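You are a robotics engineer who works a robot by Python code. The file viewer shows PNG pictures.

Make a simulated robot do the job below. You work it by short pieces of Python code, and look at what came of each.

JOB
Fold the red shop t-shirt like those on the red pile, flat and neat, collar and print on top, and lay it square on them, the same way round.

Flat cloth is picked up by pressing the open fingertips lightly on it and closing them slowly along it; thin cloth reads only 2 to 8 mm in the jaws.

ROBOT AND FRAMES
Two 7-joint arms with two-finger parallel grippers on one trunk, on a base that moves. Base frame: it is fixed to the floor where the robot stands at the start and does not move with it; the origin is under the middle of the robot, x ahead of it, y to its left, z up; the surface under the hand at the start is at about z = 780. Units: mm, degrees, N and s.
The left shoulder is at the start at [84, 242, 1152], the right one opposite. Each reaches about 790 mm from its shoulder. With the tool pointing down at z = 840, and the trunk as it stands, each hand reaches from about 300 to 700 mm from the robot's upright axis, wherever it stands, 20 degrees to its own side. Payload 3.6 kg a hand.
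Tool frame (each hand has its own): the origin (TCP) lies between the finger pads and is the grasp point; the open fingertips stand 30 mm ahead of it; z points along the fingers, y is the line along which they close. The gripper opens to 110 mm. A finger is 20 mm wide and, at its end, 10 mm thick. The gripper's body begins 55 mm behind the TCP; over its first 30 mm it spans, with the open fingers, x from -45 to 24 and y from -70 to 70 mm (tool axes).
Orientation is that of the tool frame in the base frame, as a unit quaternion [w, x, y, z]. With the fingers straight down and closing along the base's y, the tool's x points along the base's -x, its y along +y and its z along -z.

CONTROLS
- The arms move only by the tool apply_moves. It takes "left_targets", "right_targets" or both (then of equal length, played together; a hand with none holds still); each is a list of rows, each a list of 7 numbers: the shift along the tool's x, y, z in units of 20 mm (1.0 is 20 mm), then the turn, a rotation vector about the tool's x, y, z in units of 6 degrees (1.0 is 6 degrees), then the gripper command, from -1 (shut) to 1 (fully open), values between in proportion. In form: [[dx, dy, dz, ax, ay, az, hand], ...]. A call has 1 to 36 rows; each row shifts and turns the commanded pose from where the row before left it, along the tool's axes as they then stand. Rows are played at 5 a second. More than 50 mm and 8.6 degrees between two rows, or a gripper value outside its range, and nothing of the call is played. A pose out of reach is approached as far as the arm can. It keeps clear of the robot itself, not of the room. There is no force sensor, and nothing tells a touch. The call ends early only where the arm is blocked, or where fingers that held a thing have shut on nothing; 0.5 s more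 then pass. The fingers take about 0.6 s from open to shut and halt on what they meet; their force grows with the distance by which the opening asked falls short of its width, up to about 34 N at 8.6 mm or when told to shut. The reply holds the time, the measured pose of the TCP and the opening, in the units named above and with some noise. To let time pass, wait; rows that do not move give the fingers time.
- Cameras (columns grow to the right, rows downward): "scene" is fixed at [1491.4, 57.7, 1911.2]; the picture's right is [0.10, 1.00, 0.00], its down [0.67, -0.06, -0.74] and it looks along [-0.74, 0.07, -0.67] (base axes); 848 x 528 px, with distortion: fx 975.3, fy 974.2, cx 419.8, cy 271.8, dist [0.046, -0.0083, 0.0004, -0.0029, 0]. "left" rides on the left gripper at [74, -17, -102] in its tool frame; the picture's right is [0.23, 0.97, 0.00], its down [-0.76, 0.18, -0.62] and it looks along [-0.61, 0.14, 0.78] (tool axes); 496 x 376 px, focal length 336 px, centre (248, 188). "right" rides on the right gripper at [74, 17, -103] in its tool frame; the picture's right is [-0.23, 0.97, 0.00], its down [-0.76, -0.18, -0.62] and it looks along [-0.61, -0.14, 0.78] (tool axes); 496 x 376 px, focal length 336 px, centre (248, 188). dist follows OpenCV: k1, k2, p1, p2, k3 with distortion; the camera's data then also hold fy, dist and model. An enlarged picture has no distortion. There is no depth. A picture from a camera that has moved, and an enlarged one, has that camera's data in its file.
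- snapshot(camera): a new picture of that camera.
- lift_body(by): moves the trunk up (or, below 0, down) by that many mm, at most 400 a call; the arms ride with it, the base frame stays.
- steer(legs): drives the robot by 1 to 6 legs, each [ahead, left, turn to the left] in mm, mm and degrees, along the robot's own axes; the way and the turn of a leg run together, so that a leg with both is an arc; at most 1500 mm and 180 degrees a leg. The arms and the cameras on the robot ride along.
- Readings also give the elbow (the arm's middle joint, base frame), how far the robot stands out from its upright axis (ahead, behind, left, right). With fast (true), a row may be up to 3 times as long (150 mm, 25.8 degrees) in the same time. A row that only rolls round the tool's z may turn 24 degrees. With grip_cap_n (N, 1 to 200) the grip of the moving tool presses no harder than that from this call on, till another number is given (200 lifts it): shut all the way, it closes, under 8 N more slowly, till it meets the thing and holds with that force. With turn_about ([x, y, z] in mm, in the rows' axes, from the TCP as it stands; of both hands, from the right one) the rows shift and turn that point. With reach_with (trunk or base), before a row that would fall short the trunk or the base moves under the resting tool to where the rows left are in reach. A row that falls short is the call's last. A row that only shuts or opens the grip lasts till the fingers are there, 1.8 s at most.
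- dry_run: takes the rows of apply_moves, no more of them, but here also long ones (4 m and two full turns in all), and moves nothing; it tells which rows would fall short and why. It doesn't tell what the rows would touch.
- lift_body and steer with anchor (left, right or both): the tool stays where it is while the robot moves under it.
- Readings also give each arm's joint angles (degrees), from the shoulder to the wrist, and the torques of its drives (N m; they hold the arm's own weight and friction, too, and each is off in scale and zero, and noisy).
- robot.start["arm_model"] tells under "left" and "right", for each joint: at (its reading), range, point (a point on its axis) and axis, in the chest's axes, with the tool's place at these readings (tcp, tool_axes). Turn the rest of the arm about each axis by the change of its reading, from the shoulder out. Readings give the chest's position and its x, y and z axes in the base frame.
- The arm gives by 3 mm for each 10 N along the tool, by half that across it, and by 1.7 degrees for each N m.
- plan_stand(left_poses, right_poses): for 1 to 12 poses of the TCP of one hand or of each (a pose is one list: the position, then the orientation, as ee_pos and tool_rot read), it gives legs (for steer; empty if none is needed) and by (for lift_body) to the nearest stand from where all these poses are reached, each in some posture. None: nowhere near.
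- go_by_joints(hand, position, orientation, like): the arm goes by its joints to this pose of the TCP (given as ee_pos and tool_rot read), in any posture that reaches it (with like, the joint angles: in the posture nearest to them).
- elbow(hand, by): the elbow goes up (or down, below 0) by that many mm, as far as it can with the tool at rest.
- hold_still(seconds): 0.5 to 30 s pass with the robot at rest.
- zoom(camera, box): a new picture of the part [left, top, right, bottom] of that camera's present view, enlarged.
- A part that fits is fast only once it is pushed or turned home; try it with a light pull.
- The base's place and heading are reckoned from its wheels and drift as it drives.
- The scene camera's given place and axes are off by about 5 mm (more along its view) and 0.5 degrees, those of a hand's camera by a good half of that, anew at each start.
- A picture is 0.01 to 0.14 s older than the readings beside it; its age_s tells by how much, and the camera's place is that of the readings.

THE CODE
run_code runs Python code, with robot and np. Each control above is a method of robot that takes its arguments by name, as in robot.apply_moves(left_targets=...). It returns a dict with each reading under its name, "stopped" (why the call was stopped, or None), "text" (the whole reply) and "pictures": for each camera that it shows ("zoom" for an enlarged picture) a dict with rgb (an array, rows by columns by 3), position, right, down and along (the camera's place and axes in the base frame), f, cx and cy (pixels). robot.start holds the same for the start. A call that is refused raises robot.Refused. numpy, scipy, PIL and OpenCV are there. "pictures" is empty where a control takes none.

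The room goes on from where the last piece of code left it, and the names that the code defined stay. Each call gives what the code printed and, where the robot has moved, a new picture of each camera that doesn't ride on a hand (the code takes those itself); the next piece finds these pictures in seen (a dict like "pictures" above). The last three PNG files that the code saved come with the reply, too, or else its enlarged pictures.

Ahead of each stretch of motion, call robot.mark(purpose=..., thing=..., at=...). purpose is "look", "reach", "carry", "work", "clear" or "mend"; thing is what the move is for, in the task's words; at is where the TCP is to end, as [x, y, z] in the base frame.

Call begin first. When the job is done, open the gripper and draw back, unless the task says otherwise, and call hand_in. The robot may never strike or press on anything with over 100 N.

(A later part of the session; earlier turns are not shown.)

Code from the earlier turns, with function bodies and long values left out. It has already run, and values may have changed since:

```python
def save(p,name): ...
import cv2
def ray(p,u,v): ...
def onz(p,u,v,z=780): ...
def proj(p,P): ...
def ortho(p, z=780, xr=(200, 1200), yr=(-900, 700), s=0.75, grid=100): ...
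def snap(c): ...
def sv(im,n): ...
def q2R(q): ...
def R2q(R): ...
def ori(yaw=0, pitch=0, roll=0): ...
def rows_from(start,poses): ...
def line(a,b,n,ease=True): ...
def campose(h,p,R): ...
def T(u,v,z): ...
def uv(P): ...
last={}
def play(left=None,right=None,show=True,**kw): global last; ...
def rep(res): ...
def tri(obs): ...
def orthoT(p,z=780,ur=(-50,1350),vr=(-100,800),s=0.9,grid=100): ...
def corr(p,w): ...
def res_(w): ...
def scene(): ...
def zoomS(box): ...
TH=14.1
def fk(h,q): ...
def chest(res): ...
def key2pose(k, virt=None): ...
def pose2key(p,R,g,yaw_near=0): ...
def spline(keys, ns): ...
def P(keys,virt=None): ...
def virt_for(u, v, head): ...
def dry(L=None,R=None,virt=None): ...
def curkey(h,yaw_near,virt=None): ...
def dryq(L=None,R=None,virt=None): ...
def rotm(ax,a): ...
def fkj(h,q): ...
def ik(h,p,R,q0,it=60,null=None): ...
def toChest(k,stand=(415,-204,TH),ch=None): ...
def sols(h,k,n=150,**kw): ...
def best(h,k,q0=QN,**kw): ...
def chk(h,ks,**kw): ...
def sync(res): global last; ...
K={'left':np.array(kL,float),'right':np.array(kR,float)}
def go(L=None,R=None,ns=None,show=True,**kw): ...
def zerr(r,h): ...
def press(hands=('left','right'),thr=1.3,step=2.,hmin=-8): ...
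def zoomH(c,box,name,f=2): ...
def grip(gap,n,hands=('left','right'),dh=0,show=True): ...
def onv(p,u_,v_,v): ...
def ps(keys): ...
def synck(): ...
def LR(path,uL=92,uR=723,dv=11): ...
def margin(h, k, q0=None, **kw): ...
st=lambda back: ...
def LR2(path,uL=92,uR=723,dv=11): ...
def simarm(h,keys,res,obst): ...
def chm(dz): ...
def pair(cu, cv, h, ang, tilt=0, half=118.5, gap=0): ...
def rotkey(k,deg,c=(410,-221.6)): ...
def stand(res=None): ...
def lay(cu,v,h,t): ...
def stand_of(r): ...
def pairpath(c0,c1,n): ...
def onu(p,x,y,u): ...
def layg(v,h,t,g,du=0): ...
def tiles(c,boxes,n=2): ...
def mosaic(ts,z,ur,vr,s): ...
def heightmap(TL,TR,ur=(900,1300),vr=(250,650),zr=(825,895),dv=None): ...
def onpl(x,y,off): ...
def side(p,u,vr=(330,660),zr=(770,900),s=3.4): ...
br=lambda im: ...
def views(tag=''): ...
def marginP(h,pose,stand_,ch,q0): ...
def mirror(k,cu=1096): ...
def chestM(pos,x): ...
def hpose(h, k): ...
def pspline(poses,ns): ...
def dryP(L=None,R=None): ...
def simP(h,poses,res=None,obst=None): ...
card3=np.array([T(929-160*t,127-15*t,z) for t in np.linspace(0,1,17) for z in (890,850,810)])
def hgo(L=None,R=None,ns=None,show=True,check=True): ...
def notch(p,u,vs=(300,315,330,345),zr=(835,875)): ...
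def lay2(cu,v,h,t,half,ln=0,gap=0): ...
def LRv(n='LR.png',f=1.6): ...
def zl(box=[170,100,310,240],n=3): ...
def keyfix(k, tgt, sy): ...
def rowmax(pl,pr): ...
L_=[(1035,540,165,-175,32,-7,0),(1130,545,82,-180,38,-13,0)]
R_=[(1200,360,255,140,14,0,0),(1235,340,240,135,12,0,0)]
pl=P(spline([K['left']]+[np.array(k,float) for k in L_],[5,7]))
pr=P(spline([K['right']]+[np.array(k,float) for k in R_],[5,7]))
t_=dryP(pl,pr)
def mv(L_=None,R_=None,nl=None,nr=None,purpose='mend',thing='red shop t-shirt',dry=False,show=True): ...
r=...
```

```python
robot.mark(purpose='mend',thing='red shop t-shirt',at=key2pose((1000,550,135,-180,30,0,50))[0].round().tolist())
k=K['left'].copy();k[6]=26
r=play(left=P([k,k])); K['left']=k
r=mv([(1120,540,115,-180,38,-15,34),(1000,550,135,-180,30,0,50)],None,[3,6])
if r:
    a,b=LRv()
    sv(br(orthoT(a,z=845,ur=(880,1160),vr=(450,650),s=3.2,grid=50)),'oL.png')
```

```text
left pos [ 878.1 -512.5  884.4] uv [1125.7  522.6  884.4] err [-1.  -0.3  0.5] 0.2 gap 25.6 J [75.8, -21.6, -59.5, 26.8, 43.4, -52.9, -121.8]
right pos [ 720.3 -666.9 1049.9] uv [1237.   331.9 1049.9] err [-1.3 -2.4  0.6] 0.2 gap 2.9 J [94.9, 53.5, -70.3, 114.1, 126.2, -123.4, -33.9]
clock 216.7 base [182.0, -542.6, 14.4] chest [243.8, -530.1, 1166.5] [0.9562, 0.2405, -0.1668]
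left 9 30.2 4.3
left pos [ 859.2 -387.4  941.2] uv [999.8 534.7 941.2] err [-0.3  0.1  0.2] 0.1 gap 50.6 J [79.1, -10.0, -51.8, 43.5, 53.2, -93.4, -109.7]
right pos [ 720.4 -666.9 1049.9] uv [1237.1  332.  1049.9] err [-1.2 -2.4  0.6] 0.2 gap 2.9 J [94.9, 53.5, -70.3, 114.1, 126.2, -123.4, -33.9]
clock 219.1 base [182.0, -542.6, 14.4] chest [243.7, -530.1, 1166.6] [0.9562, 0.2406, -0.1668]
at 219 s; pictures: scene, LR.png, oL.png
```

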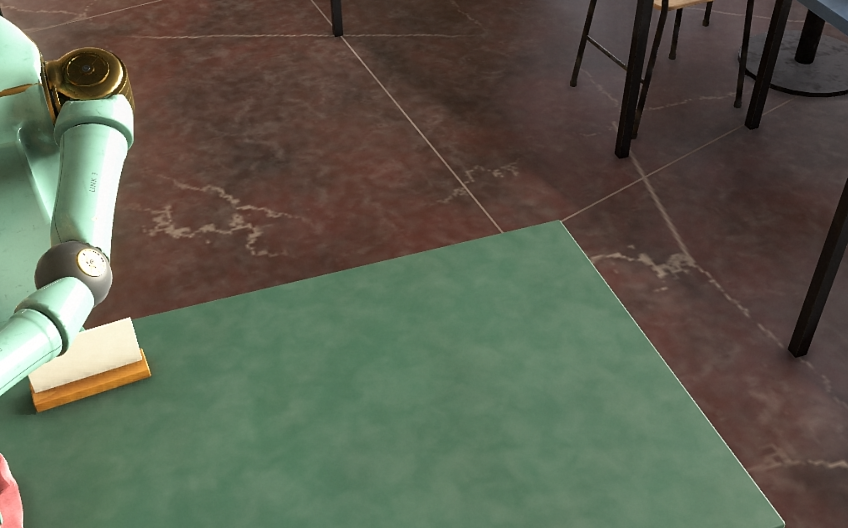

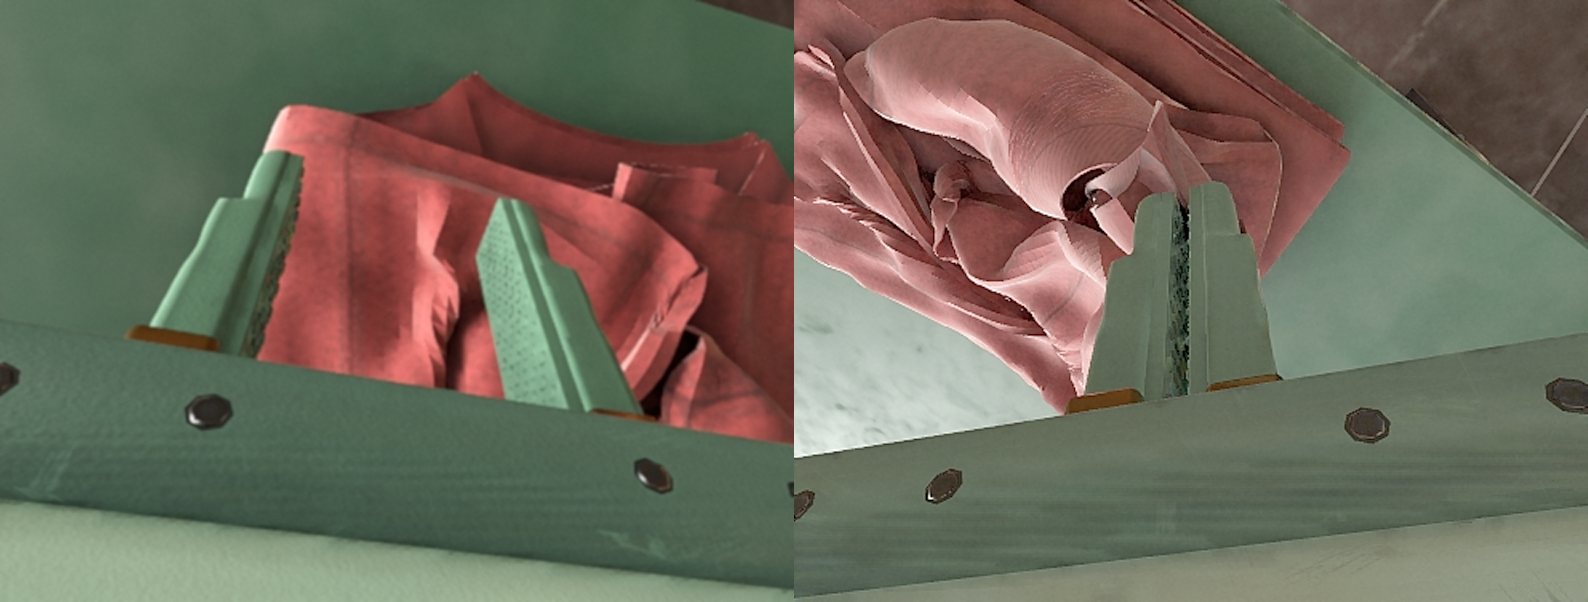

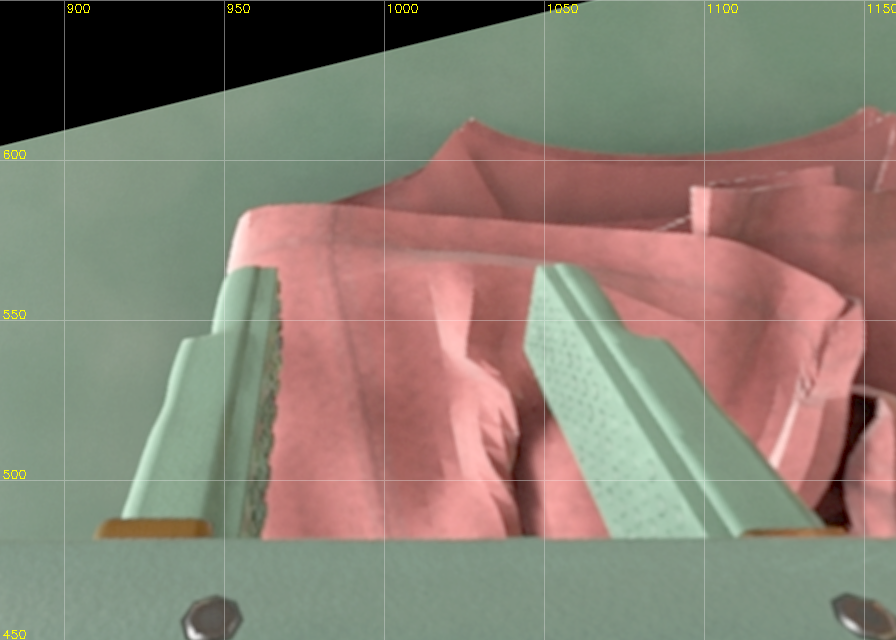

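```python
za=robot.zoom(camera='left',box=[140,50,400,250])['pictures']['zoom']
sv(br(cv2.resize(np.asarray(za['rgb']),None,fx=2,fy=2,interpolation=cv2.INTER_CUBIC)),'zL.png')
zb=robot.zoom(camera='right',box=[0,0,240,260])['pictures']['zoom']
sv(br(cv2.resize(np.asarray(zb['rgb']),None,fx=2,fy=2,interpolation=cv2.INTER_CUBIC)),'zR.png')
```

```text
at 219 s; pictures: zL.png, zR.png
```

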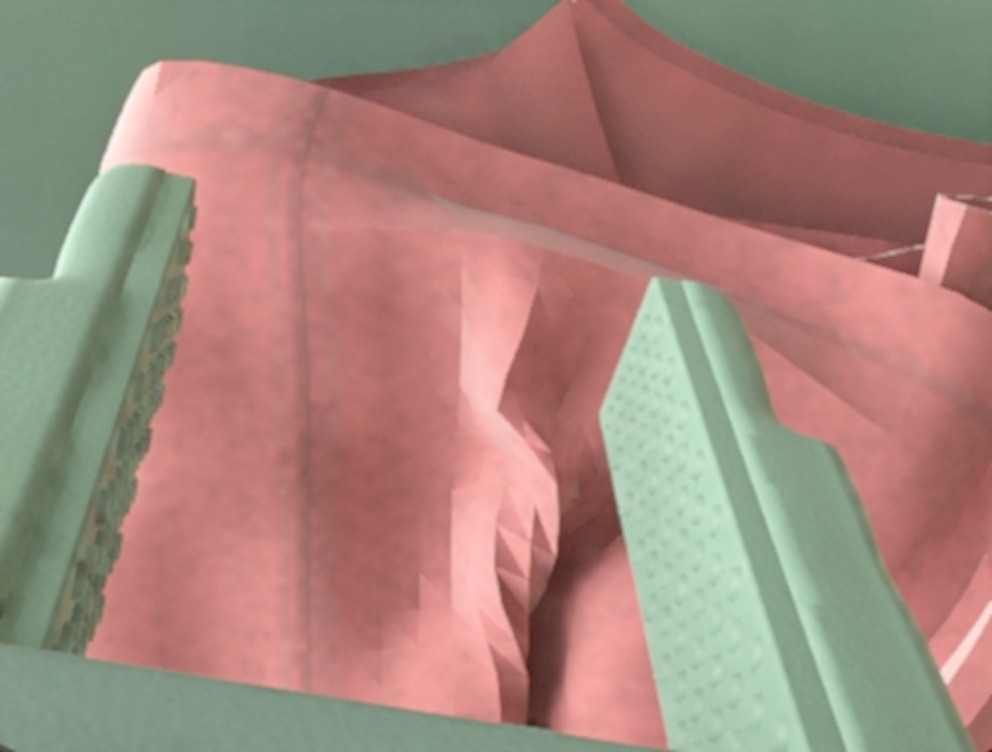

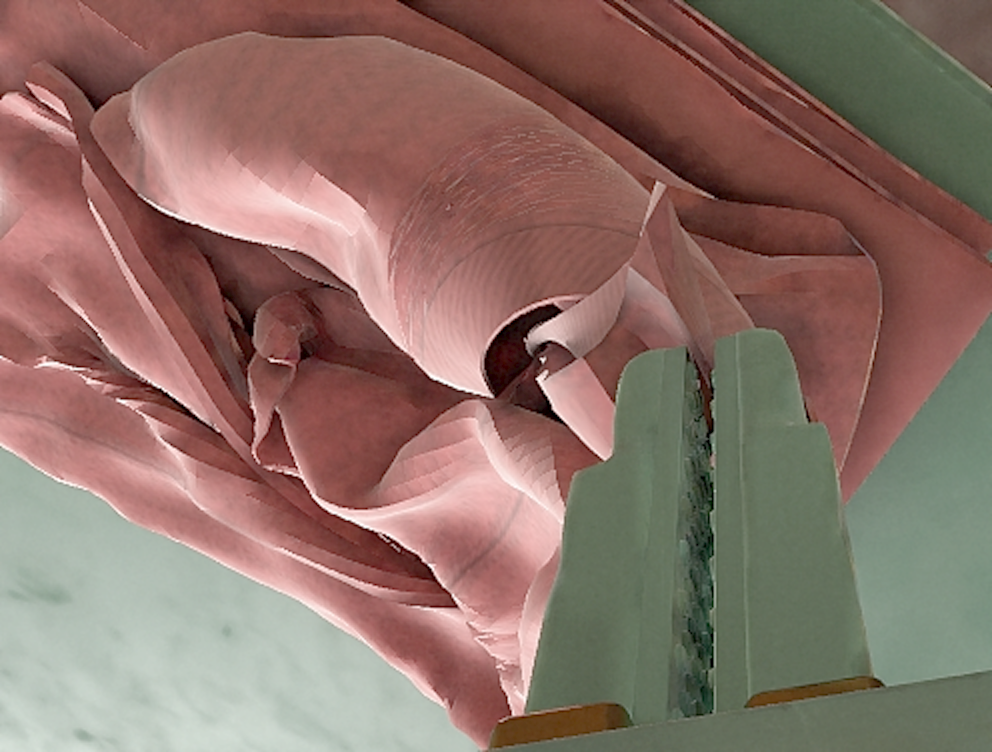

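```python
r=mv([(989,560,66,-180,28,0,44)],None,[6])
print(zerr(r,'left'))
if zerr(r,'left')<2.0: r=press(hands=('left',),thr=2.0,step=1.5,hmin=60)
a,b=LRv()
```

```text
left 6 17.6 0.5
left pos [ 866.8 -374.4  875.7] uv [989.  545.3 875.7] err [-0.6 -0.2  3.2] 0.2 gap 44.6 J [79.6, -14.8, -53.9, 23.8, 49.8, -75.8, -121.2]
right pos [ 719.4 -667.  1050.1] uv [1236.9  331.  1050.1] err [-2.2 -2.5  0.8] 0.2 gap 2.9 J [94.9, 53.5, -70.3, 114.1, 126.2, -123.4, -33.9]
clock 220.8 base [181.9, -542.6, 14.4] chest [243.1, -530.1, 1166.6] [0.9563, 0.2406, -0.1659]
3.2115722142322056
at 221 s; pictures: scene, LR.png
```

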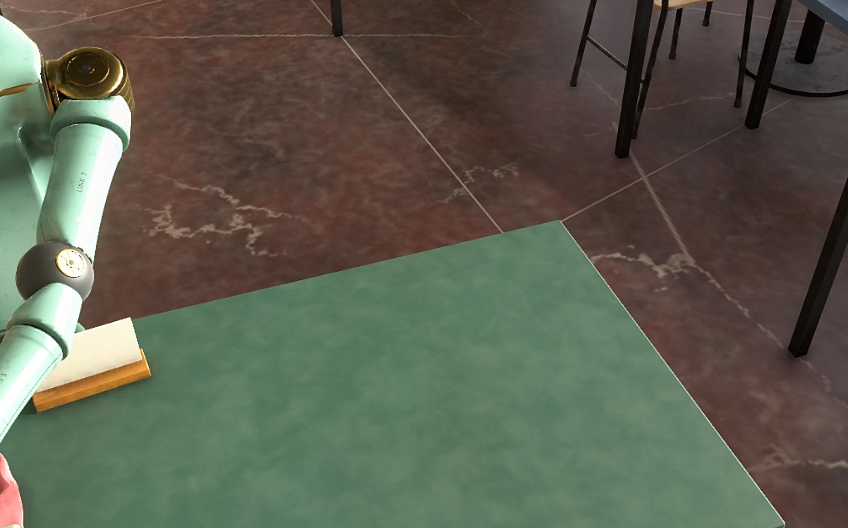

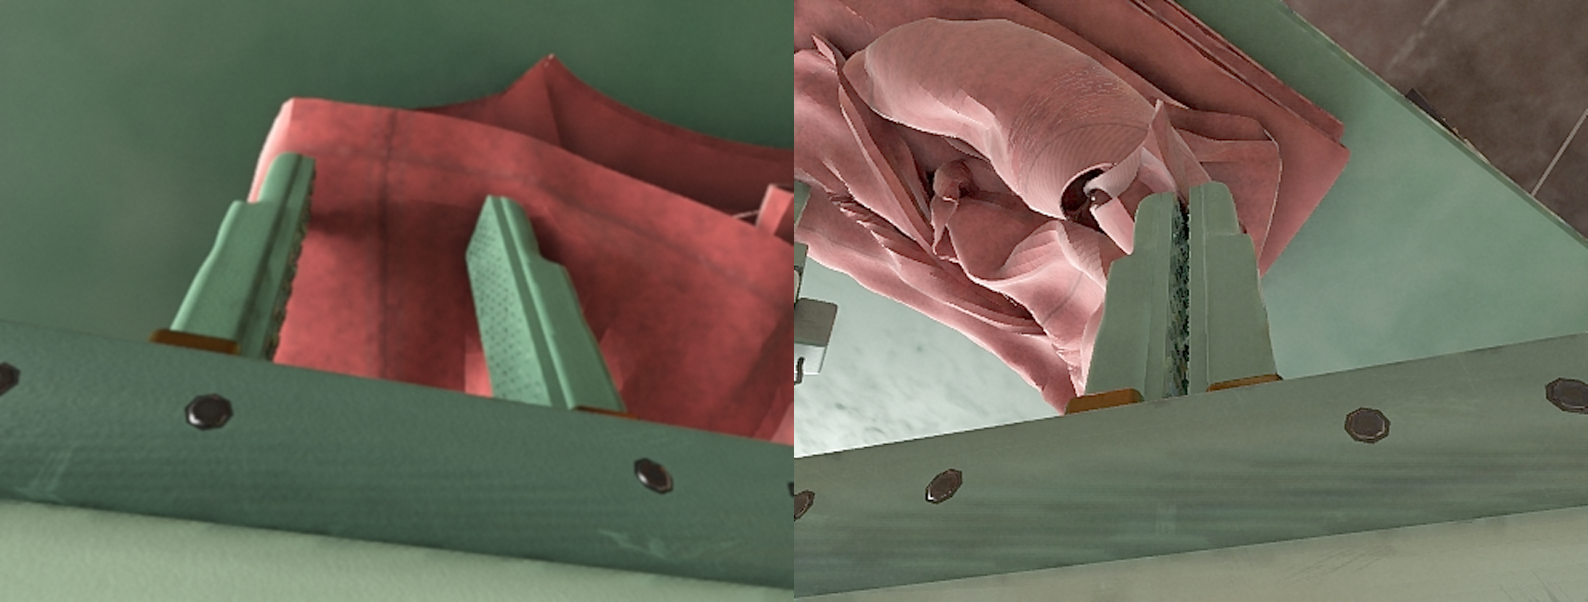

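```python
K['left'][2]=67
r=grip(0,9,hands=('left',))
r=mv([(985,552,105,-180,28,0,0),(950,525,165,-168,25,0,0)],None,[4,4])
a,b=LRv()
za=robot.zoom(camera='left',box=[140,20,400,220])['pictures']['zoom']
sv(br(cv2.resize(np.asarray(za['rgb']),None,fx=2,fy=2,interpolation=cv2.INTER_CUBIC)),'zL.png')
```

```text
left pos [ 867.1 -374.5  875.9] uv [989.2 545.6 875.9] err [-0.3 -0.3  2.4] 0.3 gap 2.2 J [79.4, -14.5, -53.8, 24.6, 49.8, -76.2, -121.1]
right pos [ 719.8 -667.1 1050. ] uv [1237.1  331.4 1050. ] err [-1.8 -2.6  0.7] 0.2 gap 2.9 J [94.9, 53.5, -70.3, 114.1, 126.2, -123.4, -33.9]
clock 225.2 base [182.0, -542.6, 14.4] chest [243.6, -530.1, 1166.5] [0.9562, 0.2406, -0.1664]
left 8 27.2 5.0
left pos [ 824.7 -344.7  972.9] uv [950.  511.7 972.9] err [-0.6 -0.1  0.7] 0.3 gap 2.2 J [76.1, -1.9, -45.2, 60.5, 64.4, -113.8, -91.5]
right pos [ 720.1 -666.9 1050. ] uv [1237.   331.7 1050. ] err [-1.5 -2.4  0.7] 0.2 gap 2.9 J [95.1, 53.5, -70.3, 114.1, 126.4, -123.5, -33.8]
clock 227.2 base [182.0, -542.6, 14.4] chest [244.1, -529.8, 1166.0] [0.9561, 0.2405, -0.1676]
at 228 s; pictures: scene, LR.png, zL.png
```

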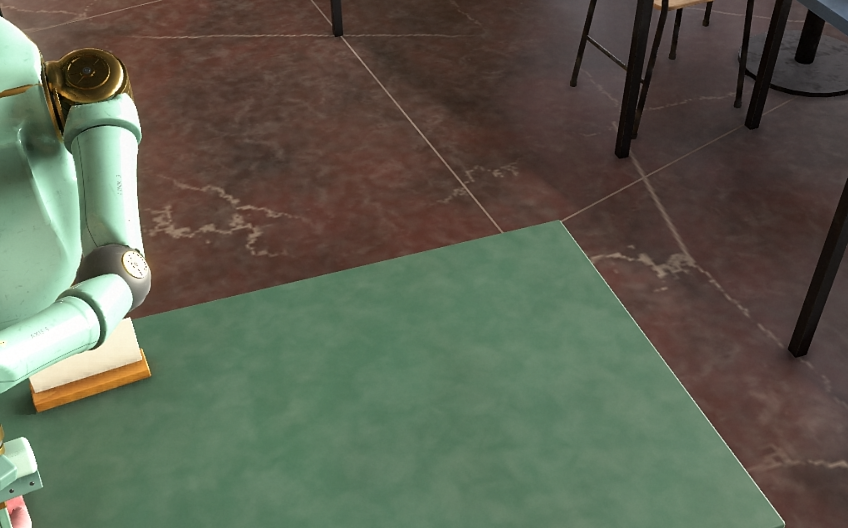

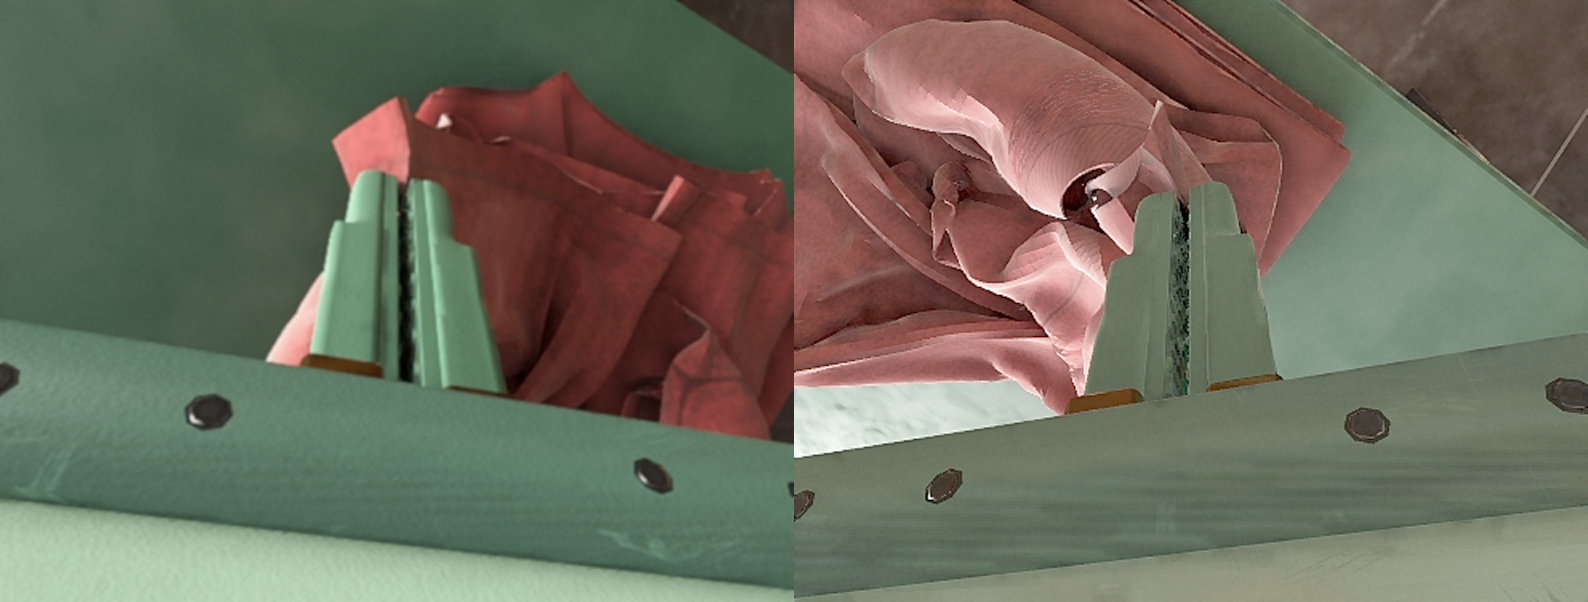

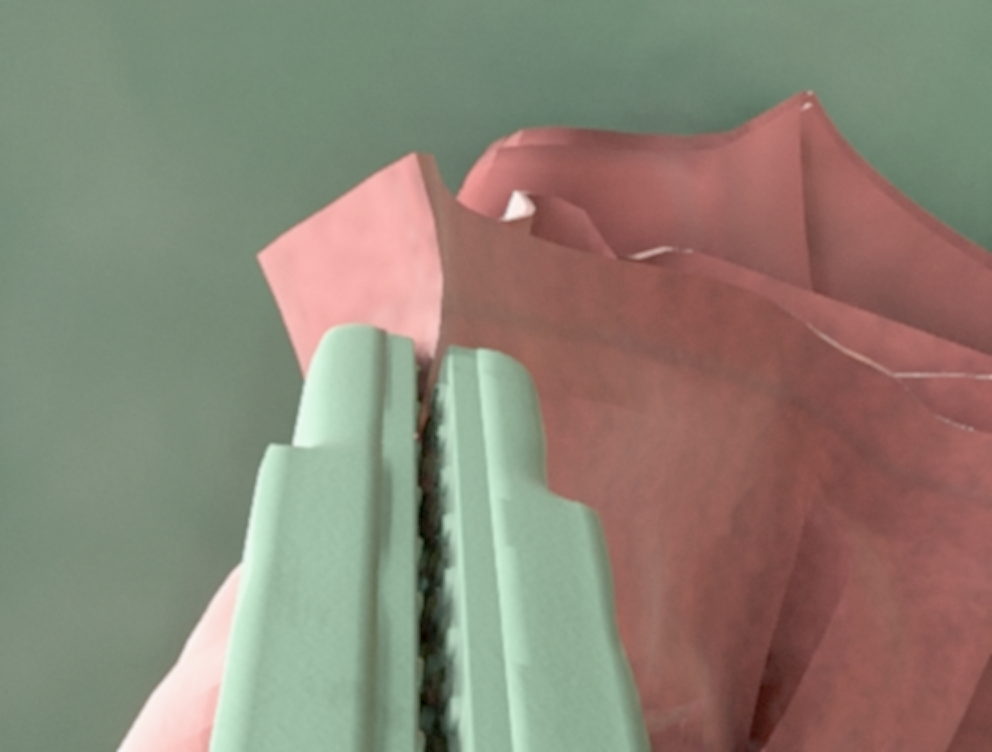

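```python
for t in (40,50,60):
    print(t); mv([(830,480,330,-130,30,0,0),(672,440,560,-90,t,0,0)],[(1270,390,390,112,28,0,0),(1298,420,564,90,t,0,0)],[9,11],dry=True)
# margins of the lay from the table stand
def two(cu,v,h,t,half=315,ln=0,dv=0,gap=0): return (cu-half,v+dv,h,-90,t,-ln,gap),(cu+half,v-dv,h+4,90,t,ln,gap)
for dz in (11,100,200):
    print('dz',dz)
    for (v,h,t) in [(120,500,30),(120,500,50),(120,500,70),(170,470,45),(300,300,30),(450,120,30),(520,50,35),(560,540,60),(560,540,80),(600,540,85)]:
        kl,kr=two(390,v,h,t)
        print((v,h,t),margin('left',kl,stand=(390,-222,TH),ch=chm(dz)))
```

```text
40
left 20 30.8 5.2
right 20 21.1 3.9
every row is in reach
50
left 20 30.4 5.1
right 20 21.2 3.8
every row is in reach
60
left 20 29.9 5.9
right 20 21.2 4.4
every row is in reach
dz 11
(120, 500, 30) (-8, array([ 166.,   69.,  -93.,  120.,  172., -141.,   20.]), array([ 136.,  521., 1291.]))
(120, 500, 50) (9, array([ 145.,   77.,  -64.,  135.,  155., -135.,   20.]), array([ 137.,  539., 1242.]))
(120, 500, 70) (-6, array([ 117.,   88.,  -33.,  150.,  131., -115.,    9.]), array([  97.,  553., 1195.]))
(170, 470, 45) (12, array([ 133.,   75.,  -64.,  132.,  144., -129.,   14.]), array([ 161.,  535., 1233.]))
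(300, 300, 30) (26, array([ 101.,   67.,  -71.,  118.,  112., -108.,   -6.]), array([ 227.,  517., 1177.]))
(450, 120, 30) (63, array([ 80.,  46., -73.,  81.,  81., -78., -32.]), array([ 304.,  447., 1093.]))
(520, 50, 35) (51, array([ 76.,  32., -73.,  53.,  72., -57., -49.]), array([ 339.,  382., 1061.]))
(560, 540, 60) (38, array([116.,  24., -57.,  40.,  78., -81., -55.]), array([ 356.,  345., 1264.]))
(560, 540, 80) (60, array([104.,  37., -57.,  68.,  58., -61., -43.]), array([ 341.,  408., 1201.]))
(600, 540, 85) (53, array([105.,  31., -59.,  55.,  52., -47., -49.]), array([ 356.,  381., 1203.]))
dz 100
(120, 500, 30) (12, array([ 131.,   76.,  -79.,  132.,  151., -129.,   14.]), array([ 119.,  537., 1323.]))
(120, 500, 50) (-3, array([ 110.,   86.,  -55.,  147.,  128., -114.,    8.]), array([  78.,  551., 1284.]))
(120, 500, 70) (-17, array([104., 102., -57., 161.,  94., -86.,   1.]), array([  -3.,  552., 1263.]))
(170, 470, 45) (4, array([ 106.,   81.,  -63.,  140.,  118., -110.,    4.]), array([ 111.,  545., 1283.]))
(300, 300, 30) (31, array([ 84.,  64., -76., 113.,  94., -92., -13.]), array([ 201.,  510., 1236.]))
(450, 120, 30) (56, array([ 69.,  35., -76.,  58.,  76., -61., -45.]), array([ 291.,  397., 1150.]))
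(520, 50, 35) (-99, array([  71.,   18., -101.,   24.,   98.,  -31.,  -70.]), array([ 322.,  275., 1123.]))
(560, 540, 60) (38, array([102.,  24., -62.,  40.,  75., -67., -58.]), array([ 329.,  347., 1313.]))
(560, 540, 80) (59, array([ 92.,  36., -64.,  64.,  49., -46., -40.]), array([ 308.,  403., 1259.]))
(600, 540, 85) (45, array([ 93.,  28., -66.,  47.,  44., -31., -47.]), array([ 328.,  365., 1264.]))
dz 200
(120, 500, 30) (2, array([ 100.,   82.,  -71.,  142.,  125., -112.,    6.]), array([  86.,  547., 1377.]))
(120, 500, 50) (-12, array([ 91.,  95., -69., 156.,  93., -91.,   2.]), array([  21.,  555., 1366.]))
(120, 500, 70) (-21, array([ 79., 105., -80., 165.,  41., -72.,  12.]), array([ -33.,  550., 1370.]))
(170, 470, 45) (-2, array([ 86.,  85., -73., 146.,  88., -91.,   0.]), array([  74.,  550., 1360.]))
(300, 300, 30) (38, array([ 70.,  60., -80., 106.,  77., -77., -17.]), array([ 190.,  498., 1298.]))
(450, 120, 30) (-99, array([ 63.,  10., -76.,   7.,  92., -40., -86.]), array([ 296.,  291., 1216.]))
(520, 50, 35) (-99, array([ 56.,  11., -97.,   9., 105., -20., -87.]), array([ 276.,  295., 1183.]))
(560, 540, 60) (40, array([ 90.,  26., -67.,  42.,  70., -54., -58.]), array([ 312.,  353., 1365.]))
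(560, 540, 80) (57, array([ 80.,  34., -68.,  59.,  34., -34., -33.]), array([ 290.,  395., 1318.]))
(600, 540, 85) (34, array([ 82.,  24., -69.,  36.,  27., -17., -38.]), array([ 315.,  341., 1325.]))
at 228 s; pictures: scene
```

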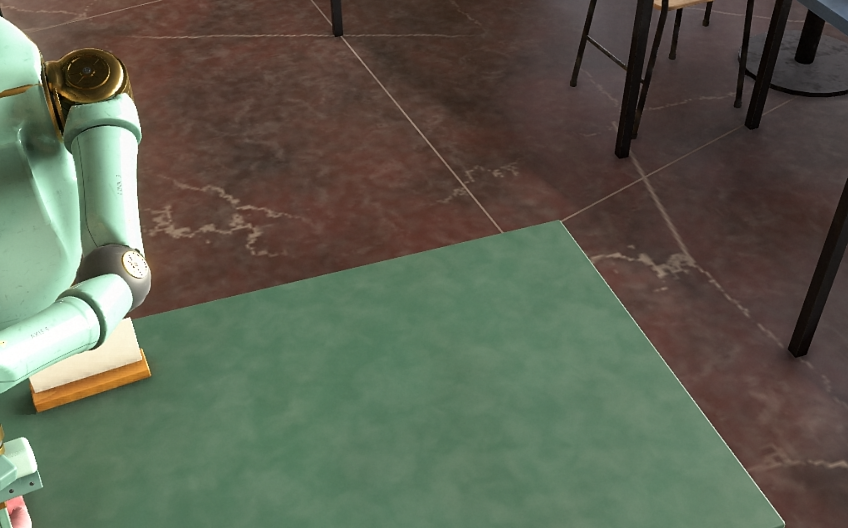

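```python
r=mv([(830,480,330,-130,30,0,0),(675,440,560,-90,50,0,0)],[(1270,390,390,112,28,0,0),(1295,420,564,90,50,0,0)],[10,12])
a,b=LRv()
```

```text
left 22 27.4 4.6
right 22 18.8 3.3
left pos [ 665.7 -101.3 1359.8] uv [ 675.2  416.8 1359.8] err [-0.2 -0.2  0.5] 0.2 gap 2.2 J [112.3, 40.0, -41.6, 86.2, 111.8, -137.9, -8.1]
right pos [ 795.2 -709.7 1363.5] uv [1296.8  394.2 1363.5] err [-2.3 -2.4  0.2] 0.3 gap 2.7 J [125.3, 48.4, -61.6, 90.7, 116.9, -123.6, -10.4]
clock 233.2 base [182.0, -542.6, 14.4] chest [244.2, -529.7, 1165.9] [0.956, 0.2405, -0.1678]
at 233 s; pictures: scene, LR.png
```

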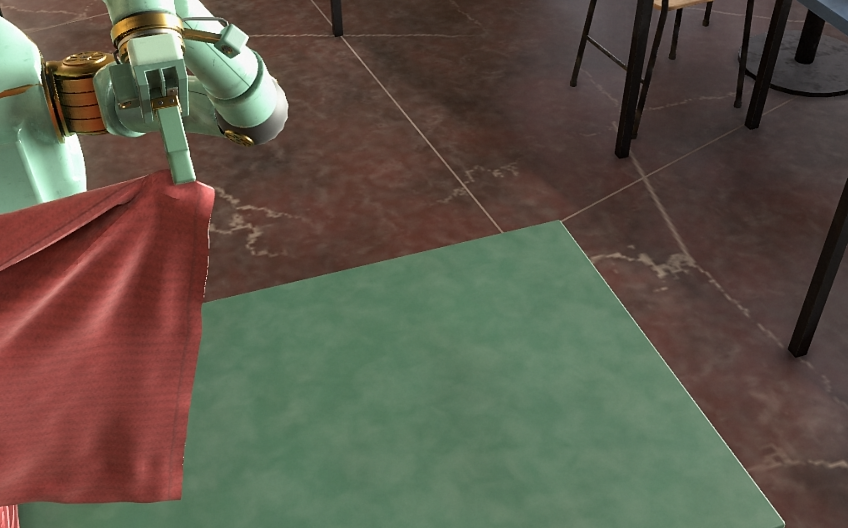

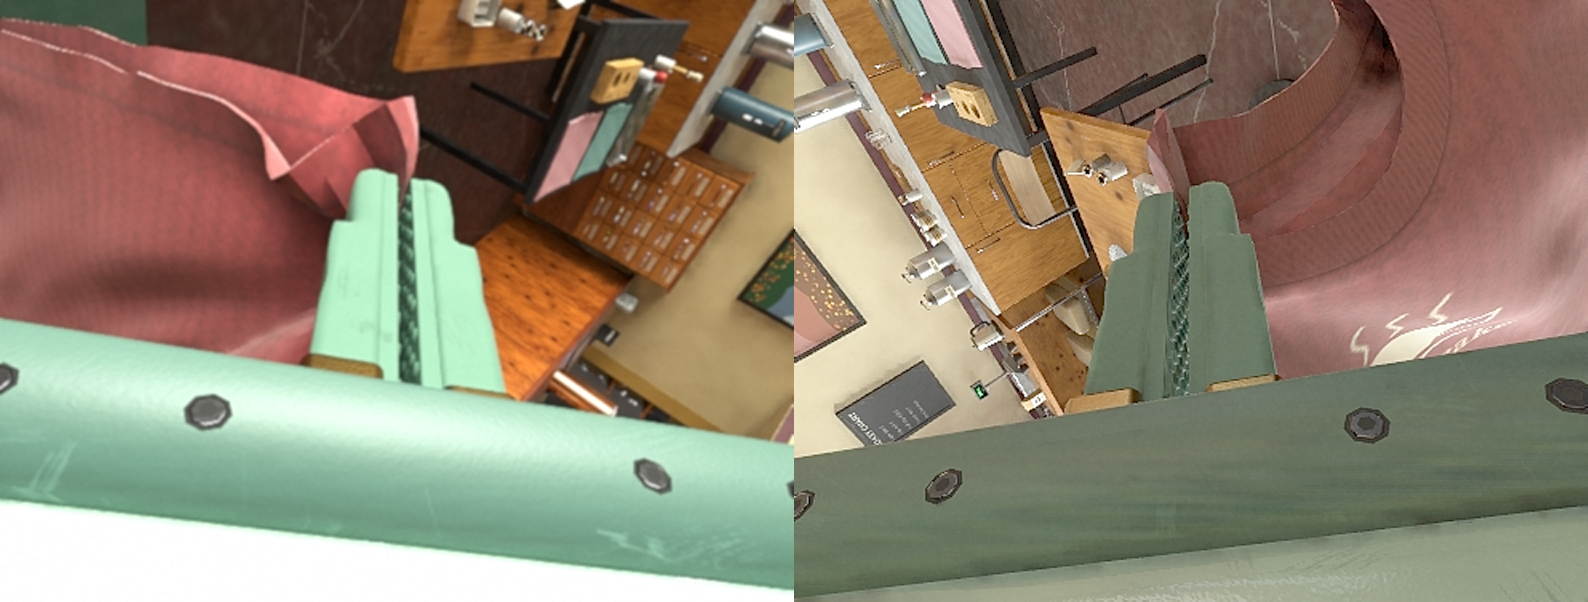

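```python
print(stand())
robot.mark(purpose='mend',thing='red shop t-shirt',at=T(75,380,1360).round().tolist())
r=robot.steer(legs=[[-62,600,0]]); print(r['stopped']); sync(r); synck(); rep(r); print(stand(),K)
s=scene(); save(s,'S.png')
```

```text
(np.float64(985.3419824040211), np.float64(-159.8603694231745), 14.4)
None
left pos [ 447.6  478.7 1359.6] uv [  59.5  346.5 1359.6] err [0. 0. 0.] 0.0 gap 2.2 J [112.3, 40.0, -41.6, 86.2, 111.8, -137.9, -8.3]
right pos [ 580.8 -129.8 1363.8] uv [ 682.1  327.5 1363.8] err [0. 0. 0.] 0.0 gap 2.7 J [125.2, 48.5, -61.4, 90.6, 116.9, -123.4, -10.4]
clock 237.3 base [-32.5, 31.6, 14.5] chest [28.4, 47.2, 1165.6] [0.9546, 0.2461, -0.1676]
(np.float64(376.1860511994176), np.float64(-228.01417693421857), 14.5) {'left': array([ 5.94024731e+01,  3.69489864e+02,  5.60277303e+02, -8.96846780e+01,
        4.99021823e+01,  2.16515967e-01,  0.00000000e+00]), 'right': array([6.81855697e+02, 3.50507244e+02, 5.64562595e+02, 9.02689281e+01,
       5.01131073e+01, 5.28627031e-01, 0.00000000e+00])}
at 237 s; pictures: scene, S.png
```

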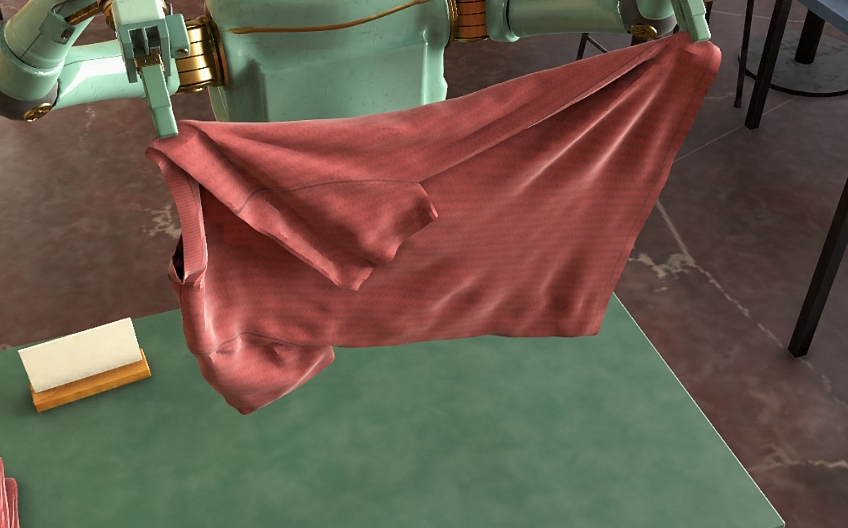

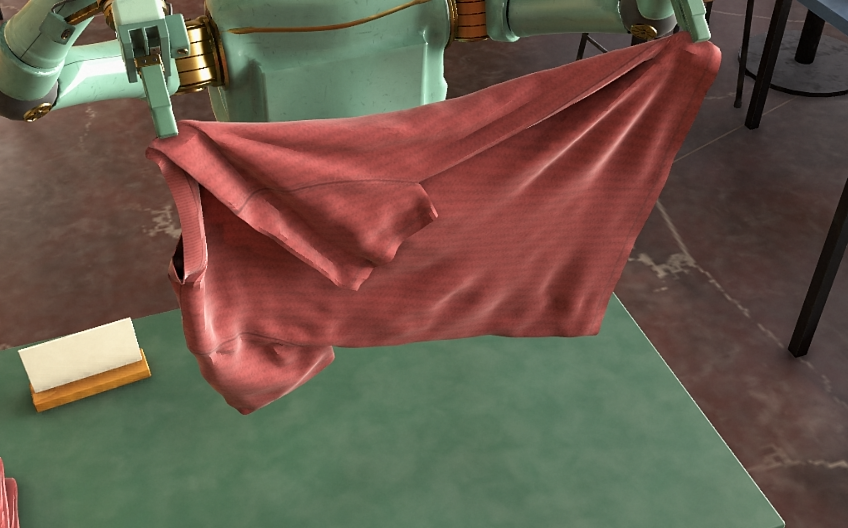

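```python
def tipw(h,res=None,x=0,y=0):
    res=res or last; return np.array(res[h+'_ee_pos'])+q2R(res[h+'_tool_rot']).apply([x,y,30])
def markzoom(box,pts,name,f=2):
    z=zoomS(box); im=cv2.resize(np.asarray(z['rgb']),None,fx=f,fy=f,interpolation=cv2.INTER_CUBIC) if f!=1 else np.asarray(z['rgb']).copy()
    for X in pts:
        q=proj(z,X)*f; cv2.circle(im,(int(q[0]),int(q[1])),4,(255,255,0),1)
    sv(im,name); return z
zA=markzoom([110,80,230,170],[tipw('right',x=x,y=y) for x in (-10,10) for y in (-11,11)],'A.png',1)
zB=markzoom([640,0,760,90],[tipw('left',x=x,y=y) for x in (-10,10) for y in (-11,11)],'B.png',1)
for nm,px in dict(hem=(598,335),slv=(245,414),slv2=(333,360),pit=(335,347),fslv=(355,290),fslv2=(437,213)).items(): print(nm,onv(s,*px,355).round())
print(zA['rgb'].shape,zA['f'])
```

```text
hem [116. 355.  72.]
slv [657. 355. 102.]
slv2 [529. 355. 163.]
pit [525. 355. 187.]
fslv [493. 355. 281.]
fslv2 [381. 355. 378.]
(527, 848, 3) 5714.7
at 238 s; pictures: A.png, B.png
```

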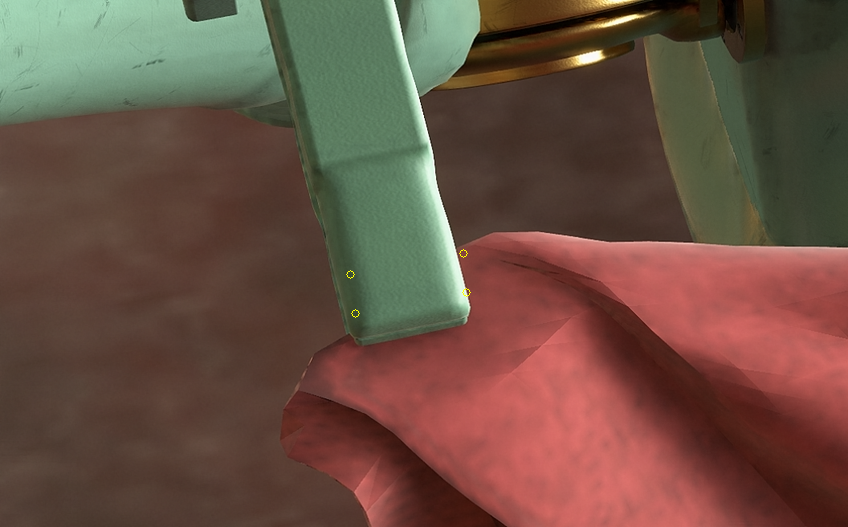

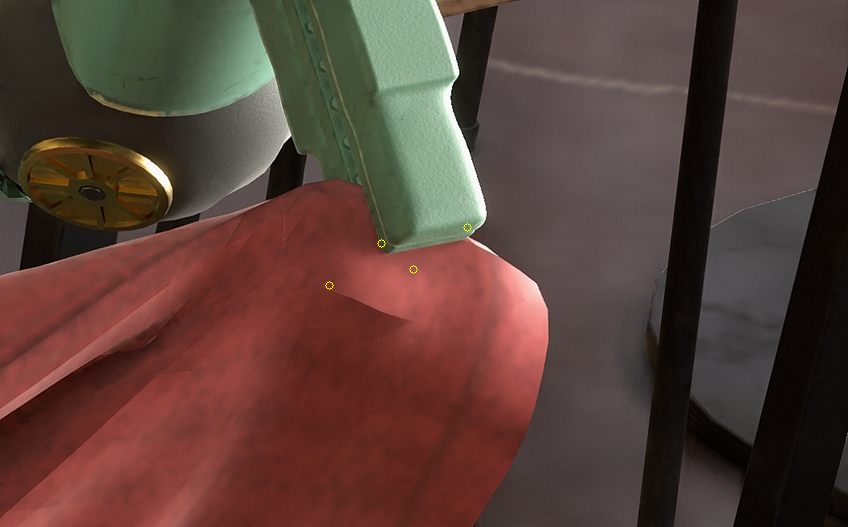

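```python
L_=[(62,200,512,-90,46,0,0),(62,255,484,-90,44,0,0),(62,470,275,-90,42,0,0),(62,660,62,-90,56,0,0)]
R_=[(683,165,500,90,46,0,0),(683,215,470,90,44,0,0),(682,420,262,90,40,0,0),(681,605,56,90,50,0,0)]
mv(L_,R_,[9,4,10,10],dry=True)
print(card3[:3] if hasattr(card3,'__len__') else card3, uv(card3[0]),uv(card3[-1]))
cardN=np.array([T(u_,v_,z_) for u_ in np.linspace(765,945,10) for v_ in (110,135,160) for z_ in (820,860,892)])
pr=P(spline([K['right']]+[np.array(k,float) for k in R_],[9,4,10,10]))
for o in simP('right',pr[::3],obst=cardN): print(o)
```

```text
left 33 37.2 2.2
right 33 36.2 1.6
left hand would fall short: row 30, 31, 32, 33 (row 30: the arm is stretched; short by 33.0 mm and 2.0 degrees; the last pose is in reach with the trunk moved by -200.0 mm)
right hand would fall short: row 32, 33 (row 32: the arm is stretched; short by 8.0 mm and 0.0 degrees; the last pose is in reach with the trunk moved by -100.0 mm)
[[ 446.49209189 -418.0719957   890.        ]
 [ 446.49209189 -418.0719957   850.        ]
 [ 446.49209189 -418.0719957   810.        ]] [929. 127. 890.] [769. 112. 810.]
([837.0, 51.0, 1272.0], 363, [126.0, 49.0, -62.0, 92.0, 118.0, -124.0, -9.0])
([874.0, -1.0, 1270.0], 373, [133.0, 60.0, -65.0, 111.0, 134.0, -130.0, 5.0])
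([896.0, -42.0, 1264.0], 379, [140.0, 68.0, -67.0, 123.0, 146.0, -133.0, 15.0])
([903.0, -54.0, 1254.0], 378, [141.0, 71.0, -68.0, 128.0, 148.0, -133.0, 17.0])
([900.0, -34.0, 1242.0], 369, [131.0, 70.0, -67.0, 126.0, 137.0, -127.0, 11.0])
([895.0, -10.0, 1218.0], 347, [118.0, 68.0, -67.0, 123.0, 121.0, -117.0, 2.0])
([883.0, 20.0, 1184.0], 305, [103.0, 63.0, -69.0, 115.0, 103.0, -104.0, -8.0])
([860.0, 53.0, 1148.0], 262, [93.0, 56.0, -70.0, 102.0, 88.0, -90.0, -18.0])
([828.0, 83.0, 1115.0], 224, [85.0, 48.0, -71.0, 86.0, 76.0, -77.0, -28.0])
([781.0, 111.0, 1083.0], 189, [80.0, 37.0, -71.0, 65.0, 66.0, -59.0, -40.0])
([685.0, 146.0, 1065.0], 184, [79.0, 18.0, -70.0, 25.0, 69.0, -35.0, -69.0])
at 238 s; pictures: scene
```

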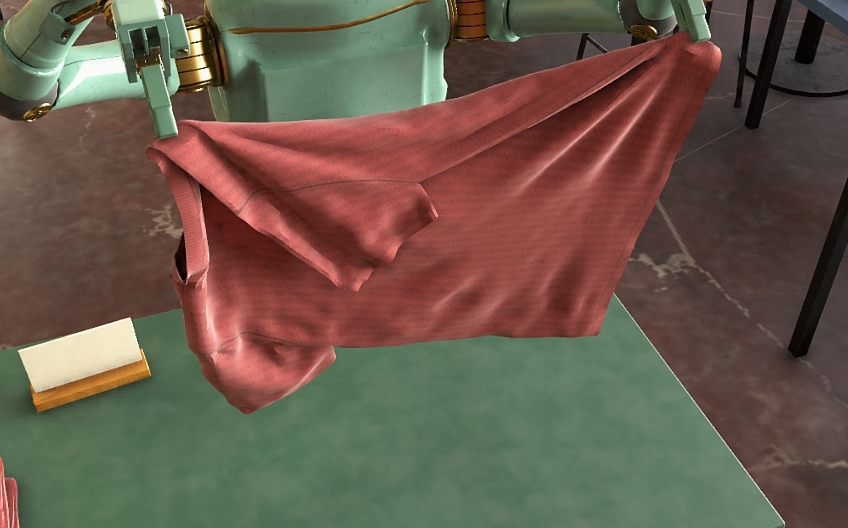

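```python
L_=[(62,160,503,-90,44,0,0),(62,215,478,-90,43,0,0),(62,420,275,-90,42,0,0),(62,600,78,-90,58,0,0)]
R_=[(683,138,484,90,44,0,0),(683,190,458,90,43,0,0),(682,390,258,90,40,0,0),(681,572,62,90,54,0,0)]
mv(L_,R_,[10,4,10,10],dry=True)
pl=P(spline([K['left']]+[np.array(k,float) for k in L_],[10,4,10,10]))
for o in simP('left',pl[::3]+[pl[-1]],obst=cardN): print(o)
```

```text
left 34 37.2 2.5
right 34 38.2 2.2
every row is in reach
([-58.0, 88.0, 1239.0], 733, [113.0, 41.0, -42.0, 88.0, 114.0, -138.0, -7.0])
([-109.0, 29.0, 1251.0], 733, [120.0, 55.0, -50.0, 107.0, 136.0, -143.0, 11.0])
([-137.0, -21.0, 1256.0], 733, [130.0, 64.0, -55.0, 119.0, 151.0, -144.0, 21.0])
([-147.0, -41.0, 1250.0], 733, [132.0, 68.0, -57.0, 125.0, 156.0, -143.0, 23.0])
([-145.0, -26.0, 1237.0], 733, [124.0, 67.0, -54.0, 124.0, 148.0, -140.0, 19.0])
([-136.0, 4.0, 1207.0], 733, [109.0, 64.0, -50.0, 121.0, 132.0, -134.0, 10.0])
([-123.0, 31.0, 1155.0], 733, [91.0, 59.0, -44.0, 117.0, 111.0, -123.0, -2.0])
([-98.0, 54.0, 1101.0], 733, [77.0, 51.0, -42.0, 107.0, 90.0, -110.0, -16.0])
([-65.0, 73.0, 1063.0], 733, [70.0, 43.0, -41.0, 92.0, 74.0, -96.0, -30.0])
([-30.0, 87.0, 1036.0], 733, [67.0, 35.0, -42.0, 76.0, 58.0, -75.0, -43.0])
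([17.0, 108.0, 1025.0], 727, [67.0, 25.0, -45.0, 52.0, 45.0, -47.0, -57.0])
([63.0, 131.0, 1038.0], 707, [72.0, 17.0, -47.0, 28.0, 47.0, -27.0, -72.0])
([63.0, 131.0, 1038.0], 707, [72.0, 17.0, -47.0, 28.0, 47.0, -27.0, -72.0])
at 238 s; pictures: scene
```

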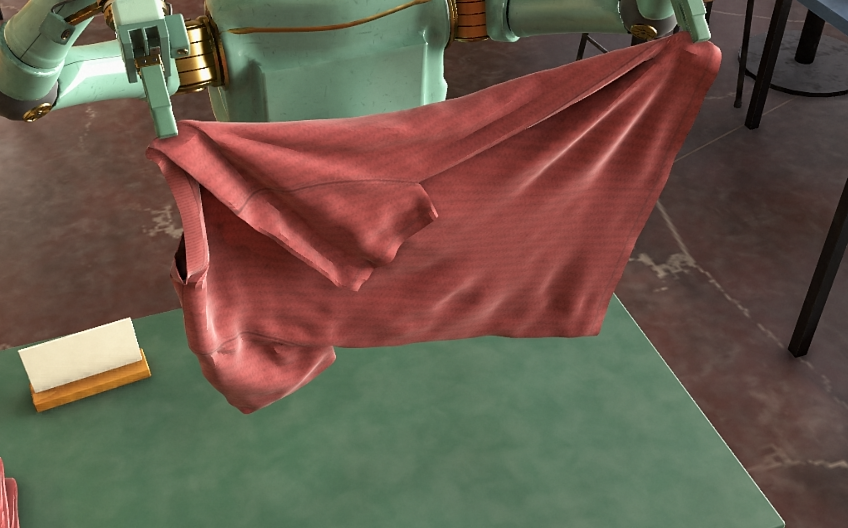

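```python
r=mv([(62,160,508,-90,44,0,0)],[(683,138,488,90,44,0,0)],[11])
s=scene(); save(s,'S.png')
```

```text
left 11 26.7 0.7
right 11 27.9 0.8
left pos [ 246.5  425.5 1309.4] uv [  62.1  138.5 1309.4] err [-0.6 -0.3 -0.2] 0.4 gap 2.2 J [138.6, 69.2, -63.9, 124.9, 153.9, -138.8, 20.0]
right pos [ 376.3 -181.7 1289.8] uv [ 682.6  116.5 1289.8] err [-0.7  0.2  0.2] 0.2 gap 2.7 J [145.7, 73.3, -69.9, 131.2, 155.6, -134.6, 20.5]
clock 240.8 base [-32.4, 31.4, 14.5] chest [28.3, 47.2, 1165.2] [0.9546, 0.2461, -0.1678]
at 241 s; pictures: scene, S.png
```

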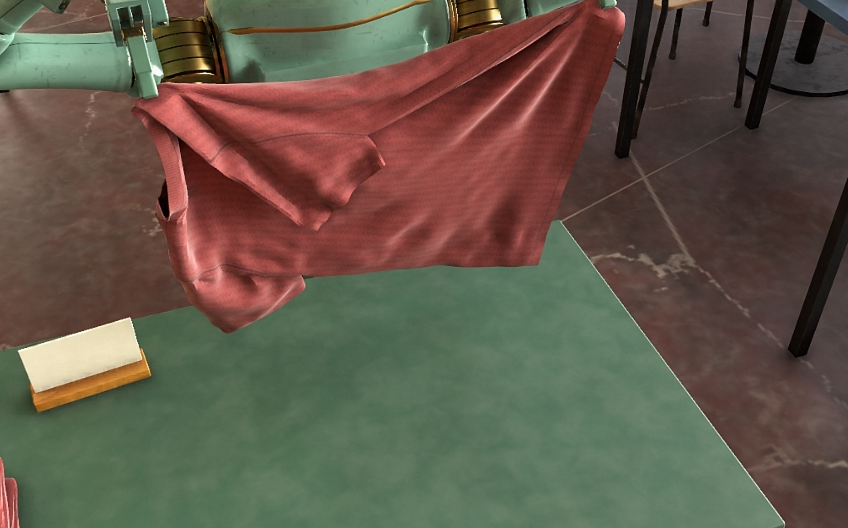

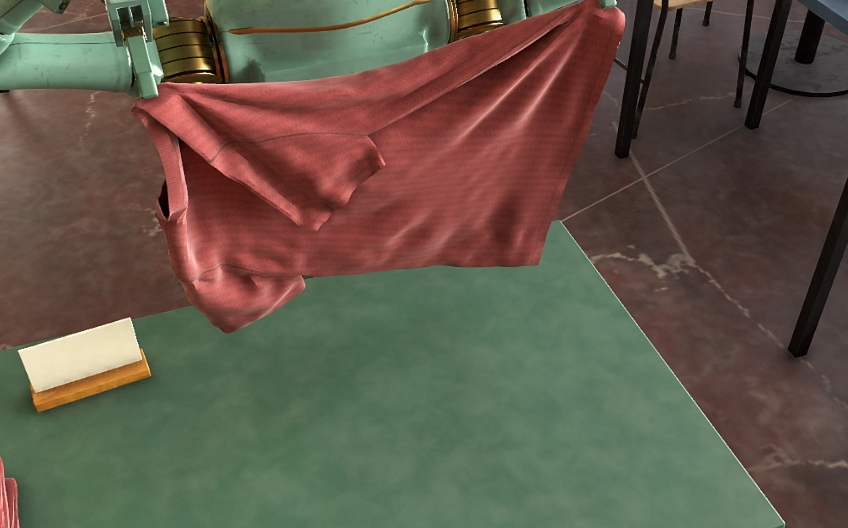

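```python
r=mv([(62,222,472,-90,43,0,0),(62,420,280,-90,42,0,0),(62,600,78,-90,58,0,0)],[(683,198,449,90,43,0,0),(682,392,258,90,40,0,0),(681,572,62,90,54,0,0)],[4,10,10])
s=scene(); save(s,'S.png')
sv(orthoT(s,z=784,ur=(-50,900),vr=(-50,620),s=1.2,grid=50),'O.png')
a,b=LRv()
```

```text
left 24 34.3 2.6
right 24 33.7 2.3
left pos [668.7 532.3 873.8] uv [ 61.4 574.  873.8] err [-0.7  0.5 -0.1] 0.1 gap 2.2 J [75.0, 19.4, -64.5, 29.1, 53.4, -24.1, -64.3]
right pos [793.9 -74.5 859.7] uv [680.4 547.6 859.7] err [-0.2  0.5  0.1] 0.2 gap 2.7 J [75.2, 28.5, -77.4, 46.4, 48.6, -31.1, -41.0]
clock 248.6 base [-32.4, 31.3, 14.5] chest [28.3, 47.4, 1166.5] [0.9548, 0.2461, -0.1669]
at 249 s; pictures: scene, S.png, O.png, LR.png
```

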